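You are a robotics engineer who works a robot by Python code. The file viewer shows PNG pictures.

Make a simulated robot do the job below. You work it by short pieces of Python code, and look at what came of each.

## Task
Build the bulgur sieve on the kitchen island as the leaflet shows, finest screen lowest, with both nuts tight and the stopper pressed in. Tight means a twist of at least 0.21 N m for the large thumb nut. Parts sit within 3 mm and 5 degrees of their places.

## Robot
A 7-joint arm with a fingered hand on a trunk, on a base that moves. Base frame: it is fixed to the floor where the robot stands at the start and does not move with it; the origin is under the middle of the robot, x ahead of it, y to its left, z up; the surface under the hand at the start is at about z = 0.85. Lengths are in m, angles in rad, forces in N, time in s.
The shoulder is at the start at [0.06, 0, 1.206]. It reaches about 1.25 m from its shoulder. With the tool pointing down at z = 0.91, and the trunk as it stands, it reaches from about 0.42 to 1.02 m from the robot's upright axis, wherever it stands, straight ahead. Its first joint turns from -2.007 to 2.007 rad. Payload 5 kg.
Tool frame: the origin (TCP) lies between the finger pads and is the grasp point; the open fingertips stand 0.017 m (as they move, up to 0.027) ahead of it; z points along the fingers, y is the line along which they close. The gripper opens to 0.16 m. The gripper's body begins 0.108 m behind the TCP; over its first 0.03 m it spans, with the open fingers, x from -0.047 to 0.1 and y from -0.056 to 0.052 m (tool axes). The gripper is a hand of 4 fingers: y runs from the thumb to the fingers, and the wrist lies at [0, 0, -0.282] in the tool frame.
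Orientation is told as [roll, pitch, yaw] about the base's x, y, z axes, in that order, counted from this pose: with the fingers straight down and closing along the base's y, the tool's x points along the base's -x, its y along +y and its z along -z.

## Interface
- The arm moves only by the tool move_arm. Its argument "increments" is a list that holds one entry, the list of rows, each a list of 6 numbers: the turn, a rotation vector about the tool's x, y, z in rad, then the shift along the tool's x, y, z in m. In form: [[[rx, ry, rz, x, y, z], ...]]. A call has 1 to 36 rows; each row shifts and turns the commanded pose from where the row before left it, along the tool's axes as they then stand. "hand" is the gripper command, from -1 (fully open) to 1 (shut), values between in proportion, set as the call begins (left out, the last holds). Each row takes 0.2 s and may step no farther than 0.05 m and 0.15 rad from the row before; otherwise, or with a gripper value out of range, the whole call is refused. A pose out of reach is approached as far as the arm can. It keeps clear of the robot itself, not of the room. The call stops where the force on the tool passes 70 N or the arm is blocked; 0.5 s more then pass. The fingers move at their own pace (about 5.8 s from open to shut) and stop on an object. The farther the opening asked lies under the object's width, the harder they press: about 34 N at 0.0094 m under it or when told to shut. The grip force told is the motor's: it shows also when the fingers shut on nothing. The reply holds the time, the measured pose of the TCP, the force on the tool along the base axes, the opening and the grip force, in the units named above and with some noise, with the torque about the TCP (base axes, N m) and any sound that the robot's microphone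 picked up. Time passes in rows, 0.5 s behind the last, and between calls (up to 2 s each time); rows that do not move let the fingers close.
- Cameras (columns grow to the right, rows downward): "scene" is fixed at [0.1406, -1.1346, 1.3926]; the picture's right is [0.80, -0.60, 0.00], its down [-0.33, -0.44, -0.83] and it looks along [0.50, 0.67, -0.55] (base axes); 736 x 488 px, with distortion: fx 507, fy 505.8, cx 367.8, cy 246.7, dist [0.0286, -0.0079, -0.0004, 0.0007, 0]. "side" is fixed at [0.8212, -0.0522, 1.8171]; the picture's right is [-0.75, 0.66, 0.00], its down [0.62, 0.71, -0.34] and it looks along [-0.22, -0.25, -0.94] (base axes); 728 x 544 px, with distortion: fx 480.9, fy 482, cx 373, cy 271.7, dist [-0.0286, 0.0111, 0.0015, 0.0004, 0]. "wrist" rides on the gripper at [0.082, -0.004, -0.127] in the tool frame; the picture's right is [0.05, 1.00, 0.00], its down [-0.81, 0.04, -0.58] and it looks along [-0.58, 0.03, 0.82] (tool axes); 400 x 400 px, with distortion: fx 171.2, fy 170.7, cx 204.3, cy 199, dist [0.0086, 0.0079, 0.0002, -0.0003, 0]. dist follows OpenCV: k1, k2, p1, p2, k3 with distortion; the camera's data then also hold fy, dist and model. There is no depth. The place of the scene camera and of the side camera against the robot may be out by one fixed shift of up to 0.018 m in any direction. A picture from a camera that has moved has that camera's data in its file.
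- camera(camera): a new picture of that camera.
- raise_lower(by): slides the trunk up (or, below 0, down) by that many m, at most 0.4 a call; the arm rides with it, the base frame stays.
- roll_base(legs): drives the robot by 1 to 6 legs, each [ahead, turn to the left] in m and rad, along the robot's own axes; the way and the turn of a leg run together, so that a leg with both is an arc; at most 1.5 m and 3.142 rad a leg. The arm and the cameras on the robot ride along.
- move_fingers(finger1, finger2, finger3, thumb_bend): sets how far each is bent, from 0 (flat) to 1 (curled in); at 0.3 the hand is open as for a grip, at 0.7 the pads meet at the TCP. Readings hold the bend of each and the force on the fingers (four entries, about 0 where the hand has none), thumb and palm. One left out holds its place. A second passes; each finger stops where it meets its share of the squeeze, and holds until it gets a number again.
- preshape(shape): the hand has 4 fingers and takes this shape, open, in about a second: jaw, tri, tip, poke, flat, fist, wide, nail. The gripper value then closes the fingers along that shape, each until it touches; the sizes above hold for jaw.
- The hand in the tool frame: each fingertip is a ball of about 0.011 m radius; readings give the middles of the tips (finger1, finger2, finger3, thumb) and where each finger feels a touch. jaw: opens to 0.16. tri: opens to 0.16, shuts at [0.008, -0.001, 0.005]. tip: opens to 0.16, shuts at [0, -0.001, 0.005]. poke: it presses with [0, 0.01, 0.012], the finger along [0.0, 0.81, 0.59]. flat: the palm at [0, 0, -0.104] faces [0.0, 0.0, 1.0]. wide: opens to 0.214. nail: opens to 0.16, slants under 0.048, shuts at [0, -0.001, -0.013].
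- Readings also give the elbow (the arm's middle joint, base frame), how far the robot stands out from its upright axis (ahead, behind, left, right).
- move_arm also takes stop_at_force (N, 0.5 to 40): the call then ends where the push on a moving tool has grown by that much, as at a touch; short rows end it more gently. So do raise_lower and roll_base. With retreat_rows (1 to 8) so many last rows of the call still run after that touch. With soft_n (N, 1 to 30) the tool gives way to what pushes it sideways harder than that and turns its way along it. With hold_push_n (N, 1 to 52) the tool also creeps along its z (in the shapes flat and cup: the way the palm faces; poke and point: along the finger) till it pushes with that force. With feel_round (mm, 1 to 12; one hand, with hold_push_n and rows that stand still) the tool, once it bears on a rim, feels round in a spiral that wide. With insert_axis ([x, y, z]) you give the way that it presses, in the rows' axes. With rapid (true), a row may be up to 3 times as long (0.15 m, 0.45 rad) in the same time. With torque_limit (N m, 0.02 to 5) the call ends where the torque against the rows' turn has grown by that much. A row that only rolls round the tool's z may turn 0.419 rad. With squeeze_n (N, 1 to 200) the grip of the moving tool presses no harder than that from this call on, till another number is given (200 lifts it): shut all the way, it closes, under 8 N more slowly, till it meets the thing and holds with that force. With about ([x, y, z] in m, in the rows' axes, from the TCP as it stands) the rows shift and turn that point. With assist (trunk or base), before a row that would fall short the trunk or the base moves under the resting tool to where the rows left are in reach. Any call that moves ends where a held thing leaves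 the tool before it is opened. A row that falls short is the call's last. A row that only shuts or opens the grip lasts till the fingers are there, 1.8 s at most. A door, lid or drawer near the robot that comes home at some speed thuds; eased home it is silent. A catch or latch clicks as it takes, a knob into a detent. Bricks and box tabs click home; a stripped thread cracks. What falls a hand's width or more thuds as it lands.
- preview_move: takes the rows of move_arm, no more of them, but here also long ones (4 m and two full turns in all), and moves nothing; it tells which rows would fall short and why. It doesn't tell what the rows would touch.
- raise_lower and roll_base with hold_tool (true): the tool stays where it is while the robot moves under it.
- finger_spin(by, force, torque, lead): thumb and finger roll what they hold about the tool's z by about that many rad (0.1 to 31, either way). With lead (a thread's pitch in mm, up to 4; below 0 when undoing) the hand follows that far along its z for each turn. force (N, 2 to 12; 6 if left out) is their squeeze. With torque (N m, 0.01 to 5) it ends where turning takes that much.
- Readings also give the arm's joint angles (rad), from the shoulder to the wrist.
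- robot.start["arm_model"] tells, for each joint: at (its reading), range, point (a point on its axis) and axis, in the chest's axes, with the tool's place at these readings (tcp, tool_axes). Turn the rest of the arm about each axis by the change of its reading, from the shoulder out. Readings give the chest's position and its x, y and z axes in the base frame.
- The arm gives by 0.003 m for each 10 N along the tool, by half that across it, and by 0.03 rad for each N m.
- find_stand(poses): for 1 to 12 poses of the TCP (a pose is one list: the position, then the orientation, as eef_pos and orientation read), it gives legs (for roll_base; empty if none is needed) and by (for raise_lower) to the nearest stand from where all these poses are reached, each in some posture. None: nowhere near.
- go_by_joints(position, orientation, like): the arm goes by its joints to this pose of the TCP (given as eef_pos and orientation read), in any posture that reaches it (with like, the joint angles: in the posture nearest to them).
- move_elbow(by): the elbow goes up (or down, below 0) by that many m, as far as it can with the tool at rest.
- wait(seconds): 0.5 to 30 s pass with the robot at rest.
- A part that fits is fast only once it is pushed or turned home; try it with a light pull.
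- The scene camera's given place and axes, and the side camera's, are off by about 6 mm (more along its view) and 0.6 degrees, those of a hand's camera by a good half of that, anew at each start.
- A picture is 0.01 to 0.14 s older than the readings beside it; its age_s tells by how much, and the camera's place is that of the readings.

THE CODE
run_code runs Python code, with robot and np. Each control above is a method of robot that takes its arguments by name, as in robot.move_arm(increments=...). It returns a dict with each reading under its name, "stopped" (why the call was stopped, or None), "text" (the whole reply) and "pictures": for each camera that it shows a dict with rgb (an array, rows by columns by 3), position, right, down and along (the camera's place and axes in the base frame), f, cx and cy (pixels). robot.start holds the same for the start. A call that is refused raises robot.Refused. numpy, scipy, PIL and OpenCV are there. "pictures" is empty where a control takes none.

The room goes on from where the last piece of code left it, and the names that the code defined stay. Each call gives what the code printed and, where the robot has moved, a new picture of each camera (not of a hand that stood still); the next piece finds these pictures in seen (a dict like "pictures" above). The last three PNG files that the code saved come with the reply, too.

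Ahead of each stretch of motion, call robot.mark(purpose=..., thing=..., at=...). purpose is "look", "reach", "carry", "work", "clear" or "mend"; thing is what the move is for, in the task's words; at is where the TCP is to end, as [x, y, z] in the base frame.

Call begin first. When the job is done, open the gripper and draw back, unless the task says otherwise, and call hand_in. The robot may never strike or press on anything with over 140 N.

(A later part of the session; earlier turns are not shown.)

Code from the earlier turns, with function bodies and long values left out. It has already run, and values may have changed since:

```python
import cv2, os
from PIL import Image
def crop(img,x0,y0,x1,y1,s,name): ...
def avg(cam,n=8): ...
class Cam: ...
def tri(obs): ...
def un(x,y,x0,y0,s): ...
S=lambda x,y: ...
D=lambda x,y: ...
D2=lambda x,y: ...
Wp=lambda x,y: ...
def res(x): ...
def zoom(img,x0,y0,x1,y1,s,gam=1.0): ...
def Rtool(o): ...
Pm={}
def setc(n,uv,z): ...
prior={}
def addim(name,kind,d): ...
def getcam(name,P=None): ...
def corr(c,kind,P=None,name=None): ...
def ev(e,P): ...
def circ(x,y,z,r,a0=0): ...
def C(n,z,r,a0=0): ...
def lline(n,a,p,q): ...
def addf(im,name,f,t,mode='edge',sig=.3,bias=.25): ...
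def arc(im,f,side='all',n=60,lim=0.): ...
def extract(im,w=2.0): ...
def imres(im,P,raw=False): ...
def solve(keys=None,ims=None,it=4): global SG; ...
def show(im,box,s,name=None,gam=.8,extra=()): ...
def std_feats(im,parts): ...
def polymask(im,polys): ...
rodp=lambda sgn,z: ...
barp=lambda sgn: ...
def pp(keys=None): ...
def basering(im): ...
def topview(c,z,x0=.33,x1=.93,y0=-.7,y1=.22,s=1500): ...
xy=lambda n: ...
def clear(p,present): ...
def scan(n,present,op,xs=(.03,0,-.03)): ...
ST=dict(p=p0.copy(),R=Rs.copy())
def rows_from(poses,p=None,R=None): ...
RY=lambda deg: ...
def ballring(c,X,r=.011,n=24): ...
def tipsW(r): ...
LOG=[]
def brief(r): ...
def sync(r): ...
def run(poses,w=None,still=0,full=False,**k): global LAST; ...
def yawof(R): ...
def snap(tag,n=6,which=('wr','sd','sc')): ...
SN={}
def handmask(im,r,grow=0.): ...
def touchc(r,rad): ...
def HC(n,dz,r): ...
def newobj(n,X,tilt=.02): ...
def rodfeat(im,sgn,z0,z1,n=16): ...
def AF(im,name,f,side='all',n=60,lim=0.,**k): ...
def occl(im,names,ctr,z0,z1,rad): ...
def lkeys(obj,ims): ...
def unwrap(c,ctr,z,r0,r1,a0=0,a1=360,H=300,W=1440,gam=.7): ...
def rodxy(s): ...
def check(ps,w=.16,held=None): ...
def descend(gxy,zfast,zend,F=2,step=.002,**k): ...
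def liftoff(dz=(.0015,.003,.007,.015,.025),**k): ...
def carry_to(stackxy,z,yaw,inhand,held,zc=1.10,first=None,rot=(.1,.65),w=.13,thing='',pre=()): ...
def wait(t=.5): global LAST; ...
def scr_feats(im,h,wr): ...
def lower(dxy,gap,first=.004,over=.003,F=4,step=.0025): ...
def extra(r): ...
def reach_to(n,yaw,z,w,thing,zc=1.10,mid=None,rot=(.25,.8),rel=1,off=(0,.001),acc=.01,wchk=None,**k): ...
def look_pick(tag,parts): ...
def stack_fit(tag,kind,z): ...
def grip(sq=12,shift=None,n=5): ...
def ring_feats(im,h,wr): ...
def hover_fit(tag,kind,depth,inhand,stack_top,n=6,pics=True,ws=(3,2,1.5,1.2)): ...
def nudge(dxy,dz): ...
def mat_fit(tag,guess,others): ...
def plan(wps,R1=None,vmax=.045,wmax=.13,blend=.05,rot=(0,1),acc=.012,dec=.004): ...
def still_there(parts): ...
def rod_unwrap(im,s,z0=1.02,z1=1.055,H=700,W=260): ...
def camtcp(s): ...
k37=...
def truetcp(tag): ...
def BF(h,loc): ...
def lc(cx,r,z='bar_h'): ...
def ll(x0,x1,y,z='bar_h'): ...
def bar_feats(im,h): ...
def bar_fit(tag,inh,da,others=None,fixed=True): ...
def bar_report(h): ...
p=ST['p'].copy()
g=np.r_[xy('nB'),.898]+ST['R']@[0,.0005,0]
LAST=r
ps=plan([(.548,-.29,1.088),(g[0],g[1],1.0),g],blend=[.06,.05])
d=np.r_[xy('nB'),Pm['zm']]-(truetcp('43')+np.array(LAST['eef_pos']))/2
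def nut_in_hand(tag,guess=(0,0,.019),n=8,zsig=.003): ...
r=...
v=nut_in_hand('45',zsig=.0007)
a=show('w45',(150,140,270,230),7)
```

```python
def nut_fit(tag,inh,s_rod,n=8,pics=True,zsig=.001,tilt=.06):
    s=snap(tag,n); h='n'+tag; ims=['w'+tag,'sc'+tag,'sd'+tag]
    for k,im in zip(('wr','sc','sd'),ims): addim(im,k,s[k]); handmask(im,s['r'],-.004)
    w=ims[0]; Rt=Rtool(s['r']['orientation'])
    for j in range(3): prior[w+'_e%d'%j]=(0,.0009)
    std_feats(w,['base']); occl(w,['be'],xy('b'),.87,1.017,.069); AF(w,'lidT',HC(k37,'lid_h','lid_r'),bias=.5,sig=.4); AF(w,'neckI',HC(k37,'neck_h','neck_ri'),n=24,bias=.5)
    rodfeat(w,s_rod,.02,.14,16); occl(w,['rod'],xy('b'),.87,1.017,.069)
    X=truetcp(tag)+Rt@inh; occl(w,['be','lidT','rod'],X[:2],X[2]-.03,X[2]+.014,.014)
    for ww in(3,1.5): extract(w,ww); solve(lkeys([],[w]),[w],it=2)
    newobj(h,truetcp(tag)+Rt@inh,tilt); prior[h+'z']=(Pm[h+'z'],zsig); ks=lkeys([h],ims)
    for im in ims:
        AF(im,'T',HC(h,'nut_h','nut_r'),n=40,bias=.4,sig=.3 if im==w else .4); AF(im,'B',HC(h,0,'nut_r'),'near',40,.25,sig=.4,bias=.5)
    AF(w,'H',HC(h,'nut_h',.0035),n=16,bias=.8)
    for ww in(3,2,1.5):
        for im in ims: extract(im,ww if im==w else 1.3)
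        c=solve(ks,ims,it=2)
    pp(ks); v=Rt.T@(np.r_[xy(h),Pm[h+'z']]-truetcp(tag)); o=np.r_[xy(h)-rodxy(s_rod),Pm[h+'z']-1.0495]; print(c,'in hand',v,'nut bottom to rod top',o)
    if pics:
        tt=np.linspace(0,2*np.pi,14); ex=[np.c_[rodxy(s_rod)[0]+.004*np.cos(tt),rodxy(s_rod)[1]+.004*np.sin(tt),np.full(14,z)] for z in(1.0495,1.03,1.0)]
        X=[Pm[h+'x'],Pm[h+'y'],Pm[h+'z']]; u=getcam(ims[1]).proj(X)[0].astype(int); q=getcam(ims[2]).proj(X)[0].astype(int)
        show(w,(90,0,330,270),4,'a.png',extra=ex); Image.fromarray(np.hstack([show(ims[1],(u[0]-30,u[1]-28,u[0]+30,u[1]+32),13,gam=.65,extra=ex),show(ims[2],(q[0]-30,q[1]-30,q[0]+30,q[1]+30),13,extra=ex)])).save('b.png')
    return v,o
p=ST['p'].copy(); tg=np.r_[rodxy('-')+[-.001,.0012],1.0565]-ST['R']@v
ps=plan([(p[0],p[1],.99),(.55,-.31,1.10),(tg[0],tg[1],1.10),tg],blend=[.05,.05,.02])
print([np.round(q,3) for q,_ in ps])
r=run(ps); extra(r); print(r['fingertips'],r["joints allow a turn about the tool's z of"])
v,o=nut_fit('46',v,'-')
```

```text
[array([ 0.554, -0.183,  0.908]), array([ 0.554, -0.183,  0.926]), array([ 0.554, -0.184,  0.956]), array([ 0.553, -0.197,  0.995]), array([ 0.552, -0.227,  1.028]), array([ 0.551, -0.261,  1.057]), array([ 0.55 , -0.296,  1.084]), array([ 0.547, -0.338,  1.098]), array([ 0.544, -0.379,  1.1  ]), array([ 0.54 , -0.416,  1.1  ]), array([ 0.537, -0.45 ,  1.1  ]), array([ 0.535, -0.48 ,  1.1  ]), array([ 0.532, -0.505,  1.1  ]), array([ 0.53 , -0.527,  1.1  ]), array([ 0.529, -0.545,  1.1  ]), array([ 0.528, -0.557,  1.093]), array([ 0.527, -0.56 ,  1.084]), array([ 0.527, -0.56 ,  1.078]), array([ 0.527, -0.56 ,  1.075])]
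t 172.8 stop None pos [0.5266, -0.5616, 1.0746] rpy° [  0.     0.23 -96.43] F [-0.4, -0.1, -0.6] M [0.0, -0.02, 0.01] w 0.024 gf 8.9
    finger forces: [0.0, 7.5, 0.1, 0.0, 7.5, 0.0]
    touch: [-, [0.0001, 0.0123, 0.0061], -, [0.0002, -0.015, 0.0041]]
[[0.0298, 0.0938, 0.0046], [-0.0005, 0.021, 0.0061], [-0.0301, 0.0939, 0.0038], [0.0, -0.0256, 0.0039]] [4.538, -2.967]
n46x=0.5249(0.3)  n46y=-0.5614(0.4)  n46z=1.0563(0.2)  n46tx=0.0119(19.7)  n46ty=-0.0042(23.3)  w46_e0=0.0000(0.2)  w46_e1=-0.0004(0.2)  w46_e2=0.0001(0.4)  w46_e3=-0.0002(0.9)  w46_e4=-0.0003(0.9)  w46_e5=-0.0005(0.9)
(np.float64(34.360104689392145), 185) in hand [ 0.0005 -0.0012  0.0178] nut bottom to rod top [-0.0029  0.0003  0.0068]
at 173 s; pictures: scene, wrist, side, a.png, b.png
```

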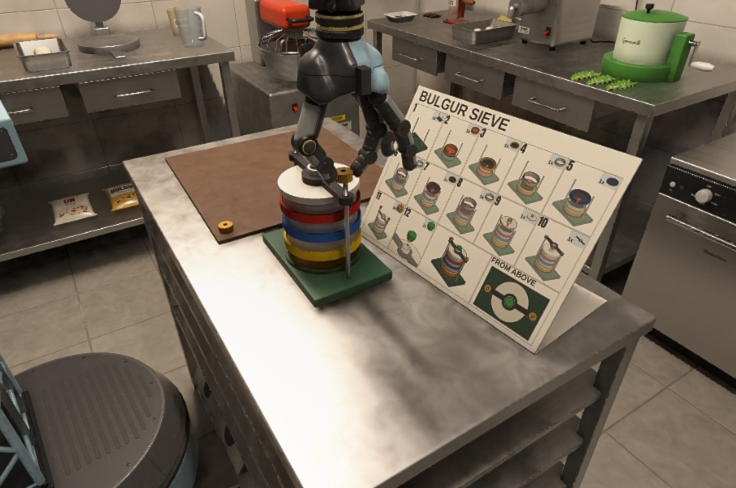

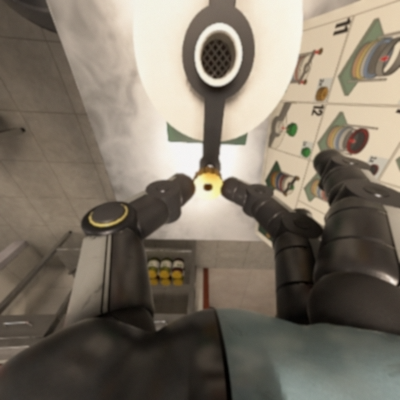

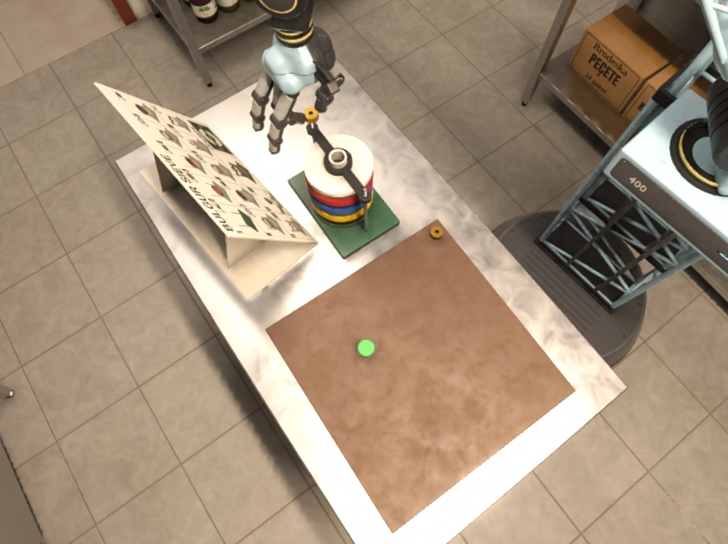

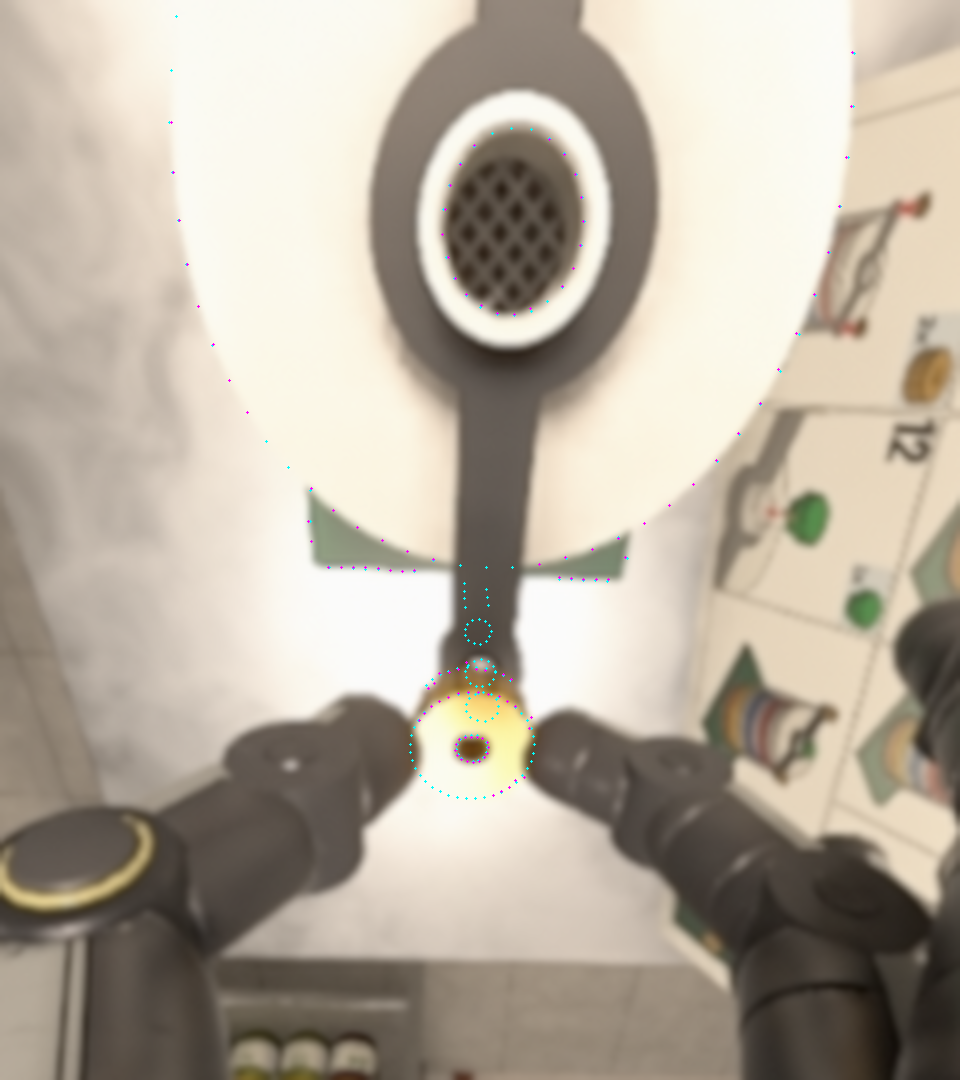

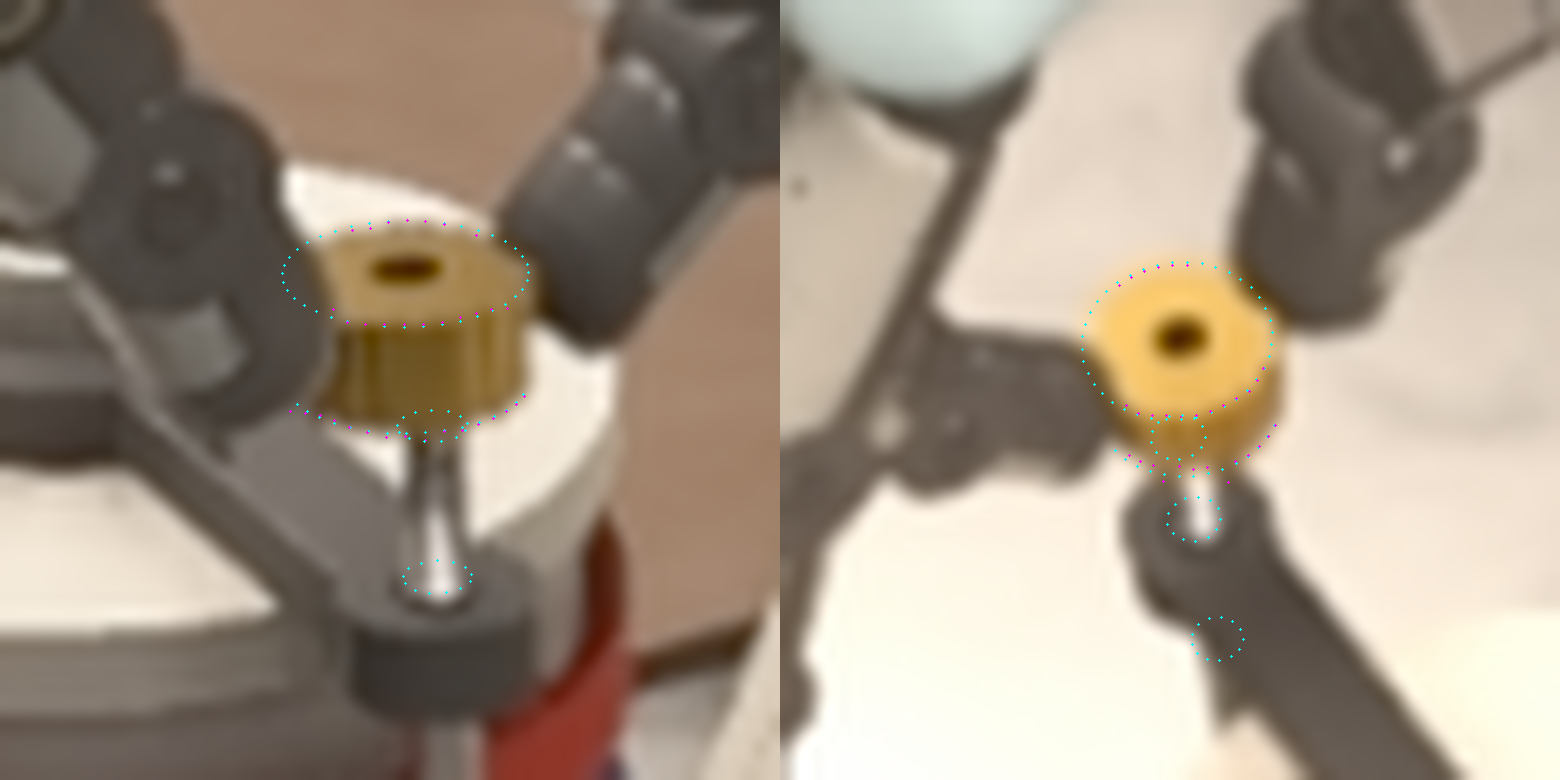

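```python
nudge([.0024,-.0003],-.004)
v,o=nut_fit('47',np.array([0,-.0008,.0183]),'-')
```

```text
t 173.6 stop None pos [0.5299, -0.5618, 1.0729] rpy° [  0.06   0.23 -96.43] F [0.3, -0.2, -0.9] M [0.0, 0.0, -0.04] w 0.024 gf 9.1
moved [ 0.0033 -0.0002 -0.0017] wanted [ 0.0024 -0.0003 -0.004 ]
n47x=0.5288(0.3)  n47y=-0.5619(0.4)  n47z=1.0531(0.2)  n47tx=0.0155(18.8)  n47ty=-0.0101(23.7)  w47_e0=-0.0008(0.2)  w47_e1=-0.0004(0.2)  w47_e2=0.0004(0.4)  w47_e3=-0.0005(0.9)  w47_e4=-0.0002(0.9)  w47_e5=-0.0005(0.9)
(np.float64(36.184722449649726), 189) in hand [ 0.0007 -0.0013  0.0176] nut bottom to rod top [ 0.0009 -0.0002  0.0036]
at 174 s; pictures: scene, wrist, side, a.png, b.png
```

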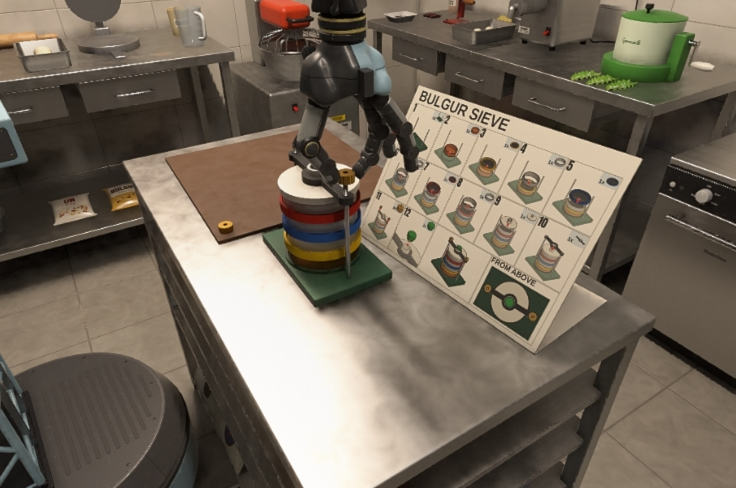

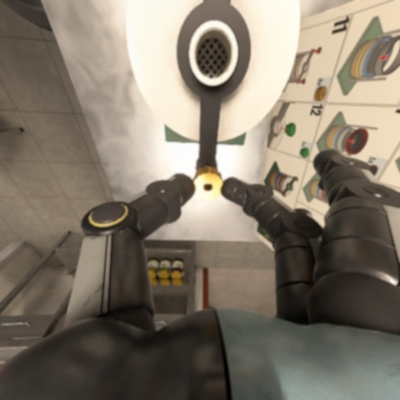

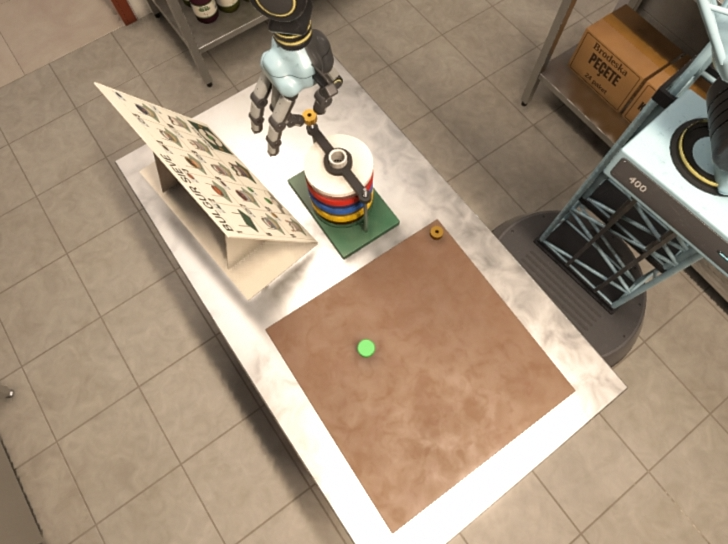

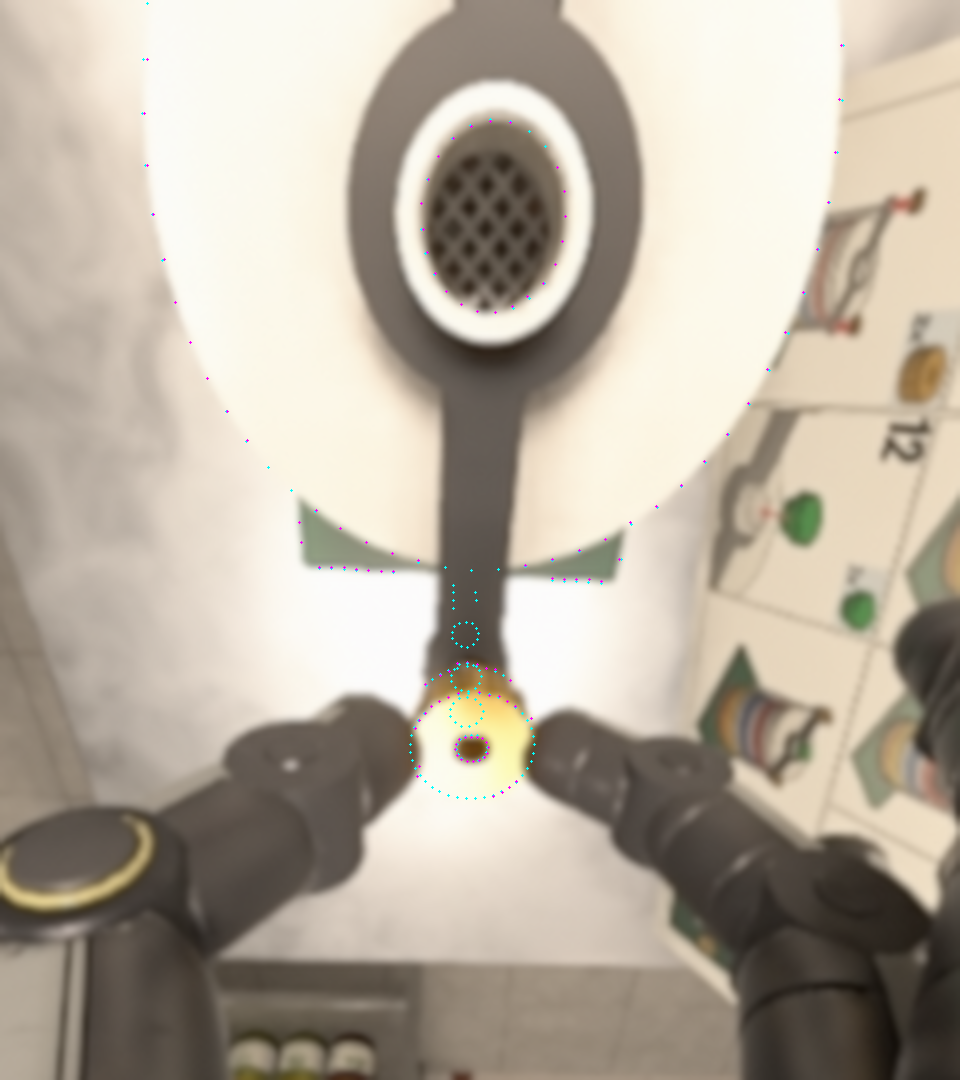

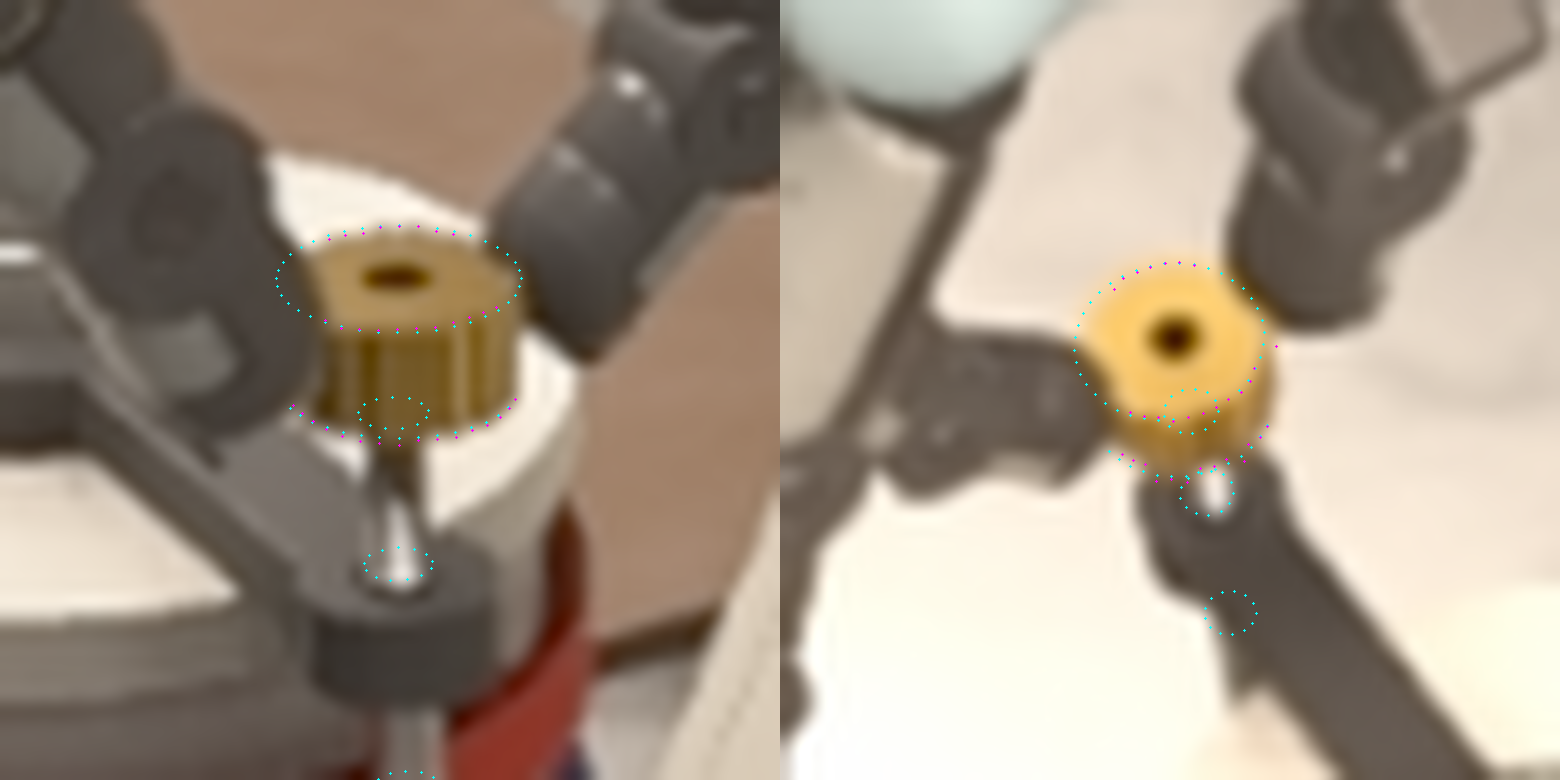

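```python
r,d=lower([-.0005,.0001],.0036,first=.001,over=.010,F=2,step=.001)
v,o=nut_fit('48',np.array([0,-.0008,.018]),'-')
```

```text
t 176.9 stop None pos [0.5304, -0.5628, 1.0589] rpy° [  0.     0.23 -96.43] F [0.3, -0.6, -0.8] M [-0.01, -0.02, 0.0] w 0.024 gf 9.5
moved [ 0.0005 -0.001  -0.014 ] wanted [-0.0005  0.0001 -0.0036]
    finger forces: [0.1, 7.5, 0.0, 0.0, 7.5, 0.1]
    touch: [-, [0.0, 0.0122, 0.006], -, [0.0003, -0.0149, 0.004]]
n48x=0.5280(0.3)  n48y=-0.5622(0.4)  n48z=1.0396(0.2)  n48tx=0.0011(21.5)  n48ty=0.0068(24.1)  w48_e0=0.0000(0.2)  w48_e1=-0.0002(0.2)  w48_e2=0.0001(0.4)  w48_e3=-0.0000(0.9)  w48_e4=-0.0005(0.9)  w48_e5=-0.0003(0.9)
(np.float64(39.92016233115464), 178) in hand [ 0.0001 -0.001   0.0186] nut bottom to rod top [ 0.0001 -0.0005 -0.0099]
at 177 s; pictures: scene, wrist, side, a.png, b.png
```

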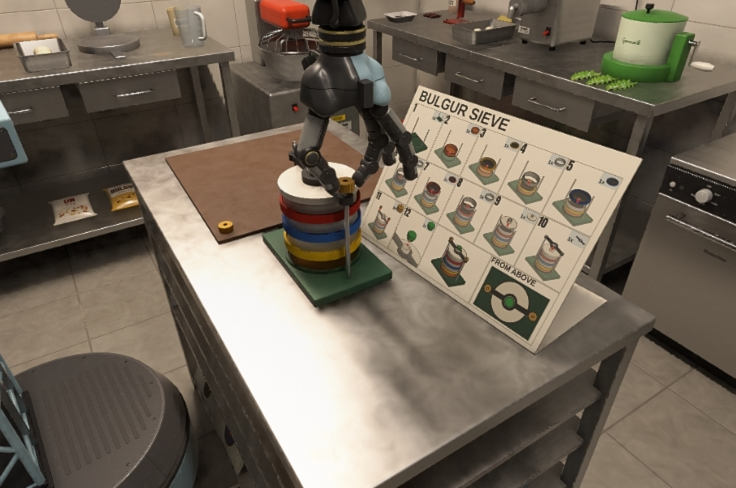

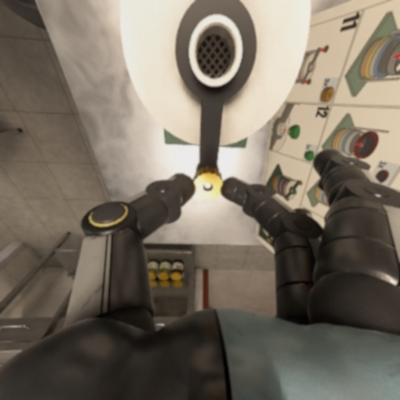

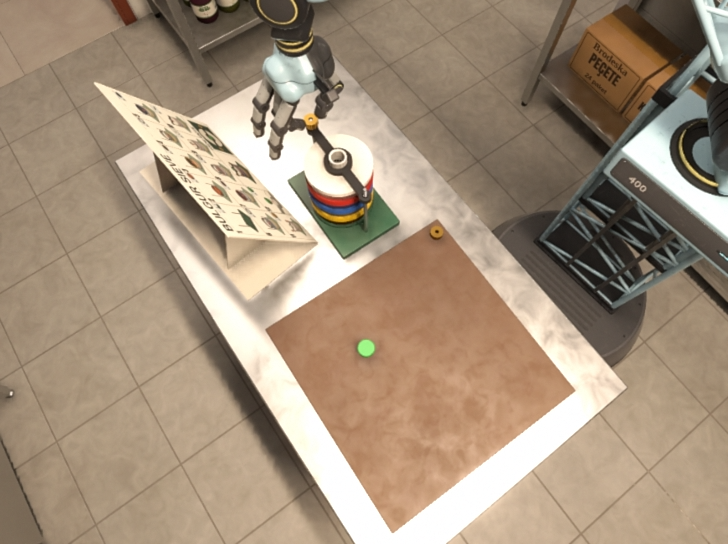

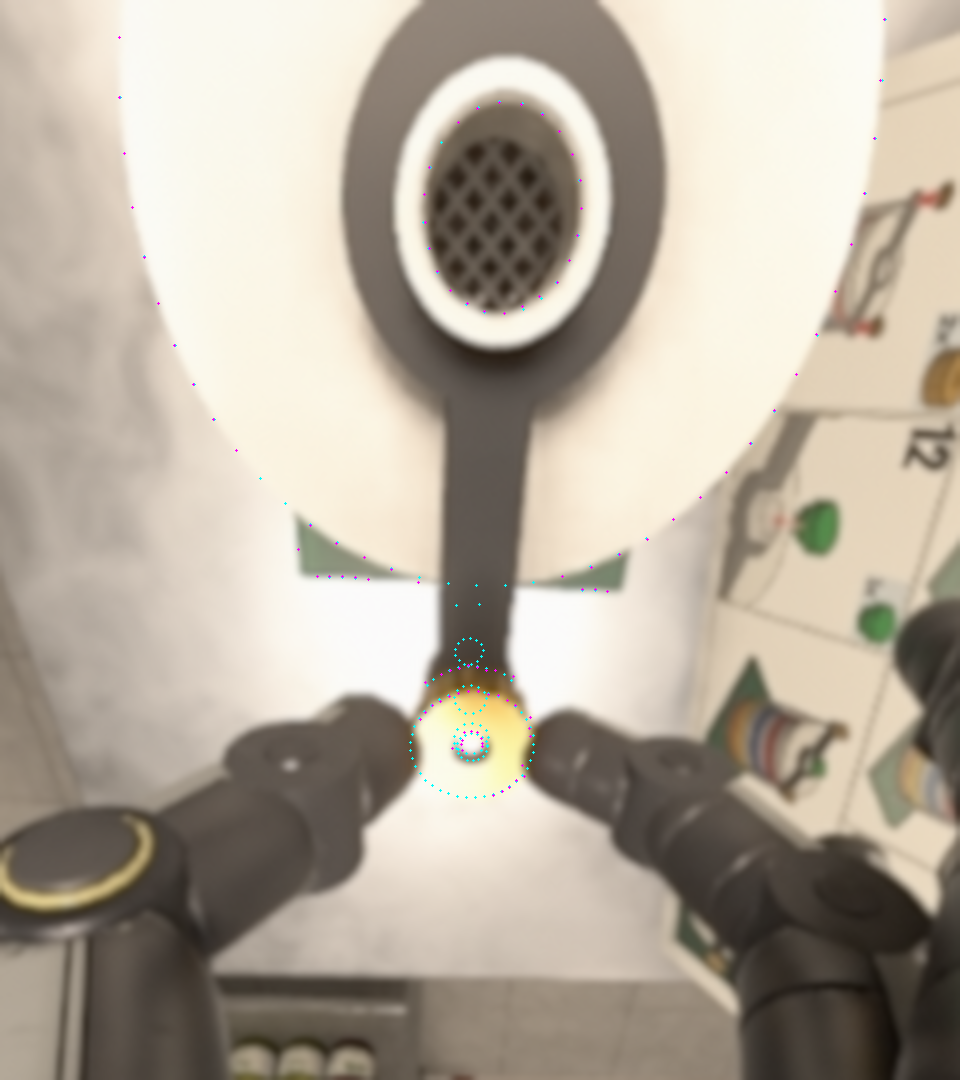

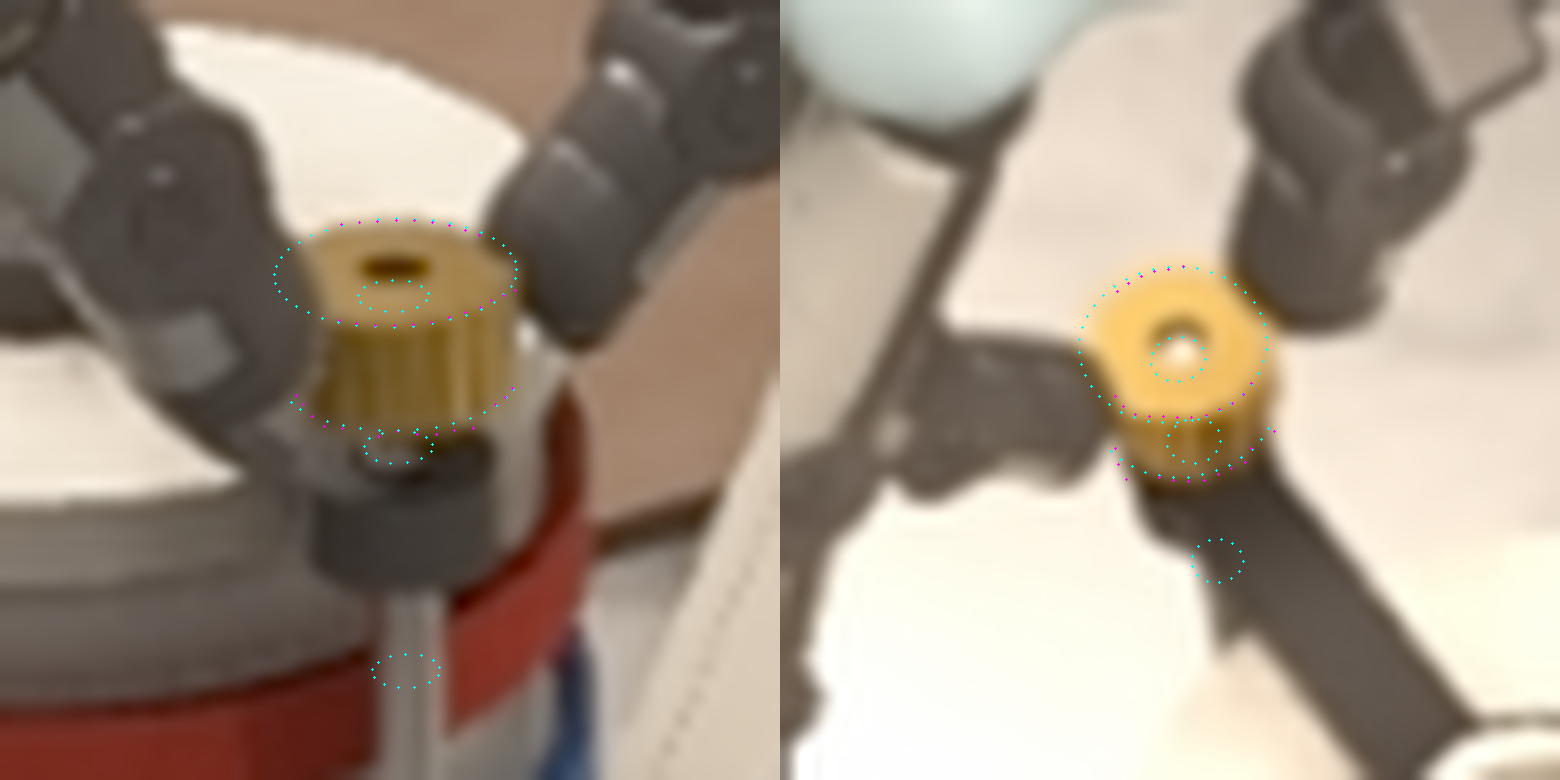

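```python
r,d=lower([0,.0002],.0109,first=.001,over=.001,F=2,step=.001)
v,o=nut_fit('49',np.array([0,-.0008,.018]),'-')
```

```text
t 178.6 stop stopped in row 6: the force on the tool changed by as much as was asked; the commanded pose now lies on the row's line, as far along as the tool got pos [0.5288, -0.561, 1.0533] rpy° [  0.     0.23 -96.43] F [-0.9, -1.2, -2.0] M [-0.04, 0.01, 0.01] w 0.024 gf 8.9
moved [-0.0016  0.0018 -0.0056] wanted [ 0.      0.0002 -0.0109]
    finger forces: [0.0, 6.8, 0.0, 0.0, 7.5, 0.1]
    touch: [-, [-0.0005, 0.0116, 0.0062], -, [0.0003, -0.0143, 0.0045]]
    stopped in row 6: the force on the tool changed by as much as was asked; the commanded pose now lies on the row's line, as far along as the tool got
n49x=0.5275(0.3)  n49y=-0.5623(0.4)  n49z=1.0342(0.2)  n49tx=0.0117(20.9)  n49ty=0.0077(24.3)  w49_e0=-0.0012(0.2)  w49_e1=0.0009(0.2)  w49_e2=-0.0003(0.3)  w49_e3=0.0000(0.9)  w49_e4=0.0000(0.9)  w49_e5=-0.0002(0.9)
(np.float64(30.421562090483157), 172) in hand [ 0.     -0.0014  0.0187] nut bottom to rod top [-0.0003 -0.0006 -0.0153]
at 179 s; pictures: scene, wrist, side, a.png, b.png
```

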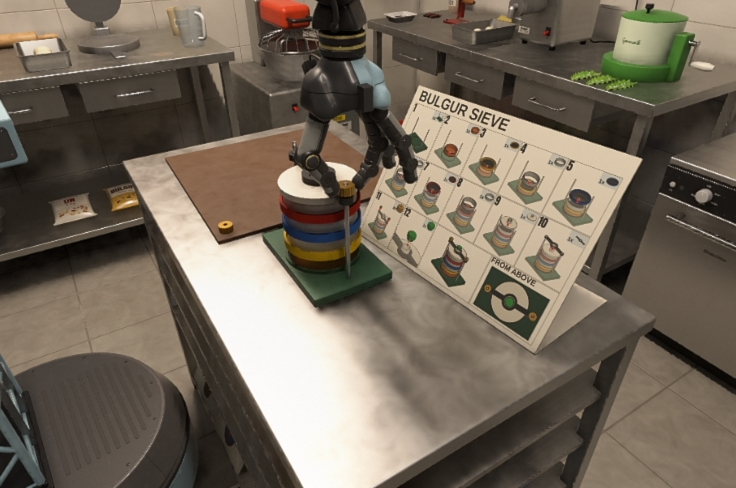

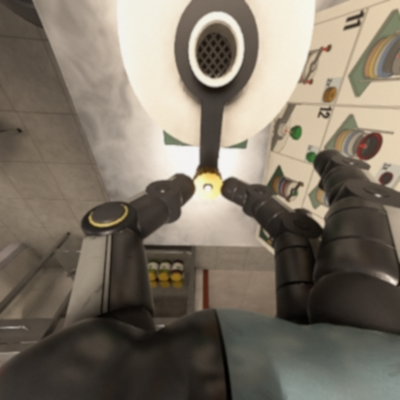

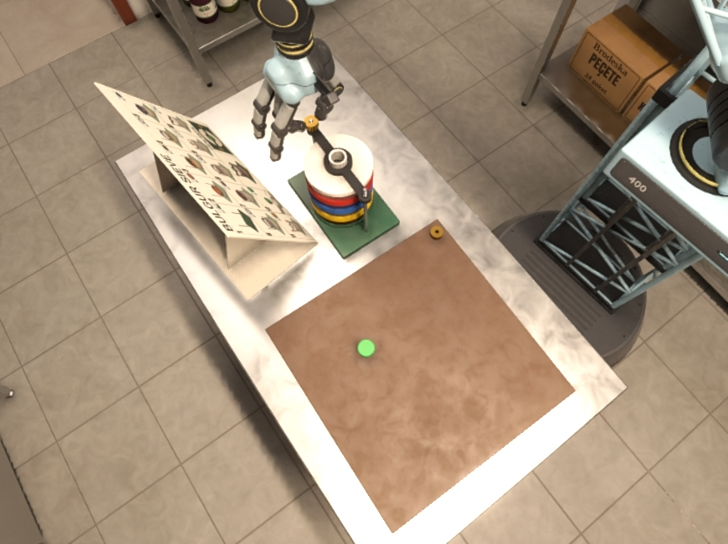

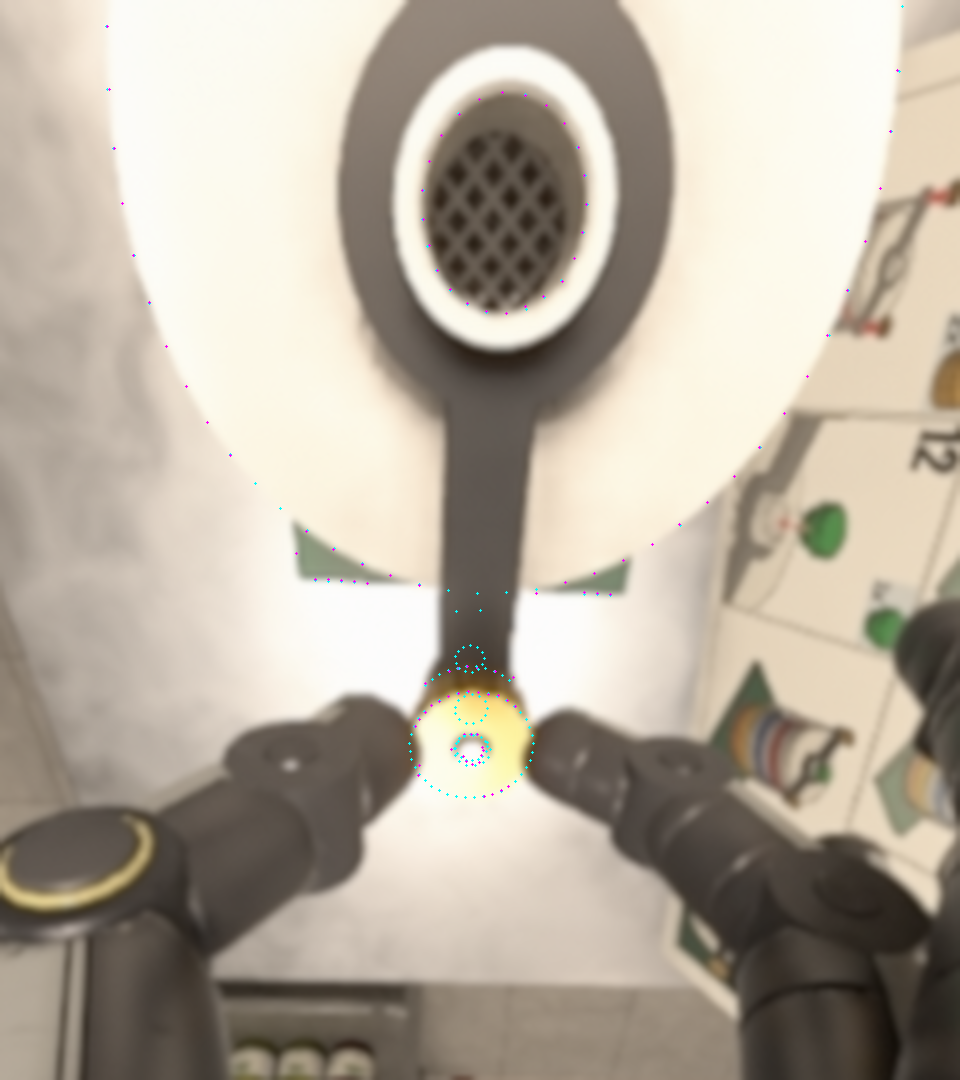

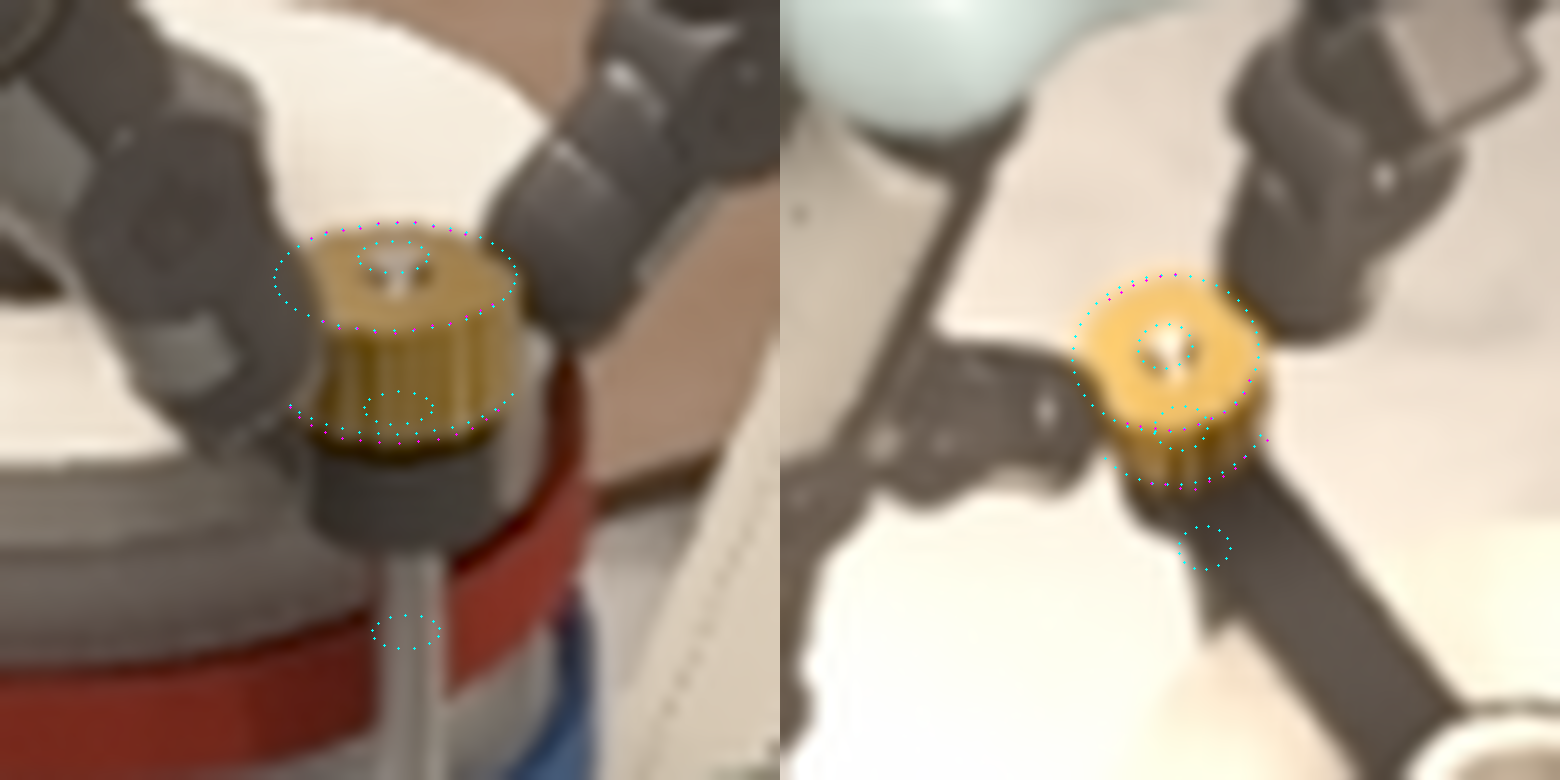

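```python
p=ST['p'].copy(); robot.mark(purpose='work',thing='first large thumb nut',at=[float(p[0]),float(p[1]),1.042])
r=run([(p,ST['R']),(p+[-.0005,0,-.0025],ST['R']),(p+[-.0007,0,-.005],ST['R'])],w=.034); extra(r); print(r['fingertips'])
def spin(**k):
    global LAST
    r=robot.finger_spin(**k); LAST=r; LOG.append({a:b for a,b in r.items() if a!='pictures'}); brief(r); extra(r); print(r['fingertips']); return r
def nut_z(tag,s_rod,z,n=10,pics=True):
    s=snap(tag,n); h='n'+tag; ims=['sc'+tag,'sd'+tag]; newobj(h,np.r_[rodxy(s_rod),z],.01)
    for a in 'xy': prior[h+a]=(Pm[h+a],.0006)
    for k,im in zip(('sc','sd'),ims):
        addim(im,k,s[k]); handmask(im,s['r'],-.004); AF(im,'T',HC(h,'nut_h','nut_r'),n=40,bias=.3,sig=.3)
    for ww in(2,1.5,1.3):
        for im in ims: extract(im,ww)
        c=solve(lkeys([h],ims),ims,it=2)
    print('nut bottom z %.4f(%.1f)'%(Pm[h+'z'],SG[h+'z']*1e3),'xy off',xy(h)-rodxy(s_rod))
    X=np.r_[rodxy(s_rod),1.035]; u=getcam(ims[0]).proj(X)[0].astype(int); q=getcam(ims[1]).proj(X)[0].astype(int)
    o=np.hstack([show(ims[0],(u[0]-28,u[1]-22,u[0]+28,u[1]+22),11,gam=.65),show(ims[1],(q[0]-22,q[1]-22,q[0]+22,q[1]+22),11),cv2.resize(zoom(s['wr']['rgb'],165,143,253,231,5,.8),(484,484))])
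    return Pm[h+'z'],o
z0,a=nut_z('50','-',1.0342)
r=spin(by=6.28,force=6,torque=.12,lead=1.25)
z1,b=nut_z('51','-',z0-.00125); Image.fromarray(np.vstack([a,b])).save('a.png')
```

```text
t 180.5 stop None pos [0.5291, -0.5618, 1.0488] rpy° [  0.06   0.23 -96.43] F [-0.1, 0.4, 0.3] M [0.01, 0.02, 0.0] w 0.0348 gf 0.1
    finger forces: [0.0, 0.0, 0.1, 0.1, 0.1, 0.1]
[[0.0295, 0.1223, -0.0129], [-0.0004, 0.027, 0.0051], [-0.0306, 0.1204, -0.0111], [-0.0004, -0.0297, 0.0046]]
nut bottom z 1.0341(0.2) xy off [-0.0003 -0.0002]
t 198.6 stop the twist at the wrist rose to the torque asked for pos [0.5268, -0.5611, 1.0476] rpy° [ 0.57  0.29 27.96] F [0.4, 0.2, 0.4] M [-0.02, 0.01, 0.01] w 0.0343 gf 0.1
    mean force: [-0.26, -0.41, 0.02]
    finger forces: [0.0, 0.0, 0.0, 0.1, 0.0, 0.1]
    fingers rolled: 4.119
    strokes: 3
[[0.0298, 0.1227, -0.0135], [-0.0004, 0.027, 0.0051], [-0.03, 0.1188, -0.0101], [-0.0002, -0.029, 0.0032]]
nut bottom z 1.0331(0.2) xy off [-0.0002 -0.0001]
at 199 s; pictures: scene, wrist, side, a.png
```

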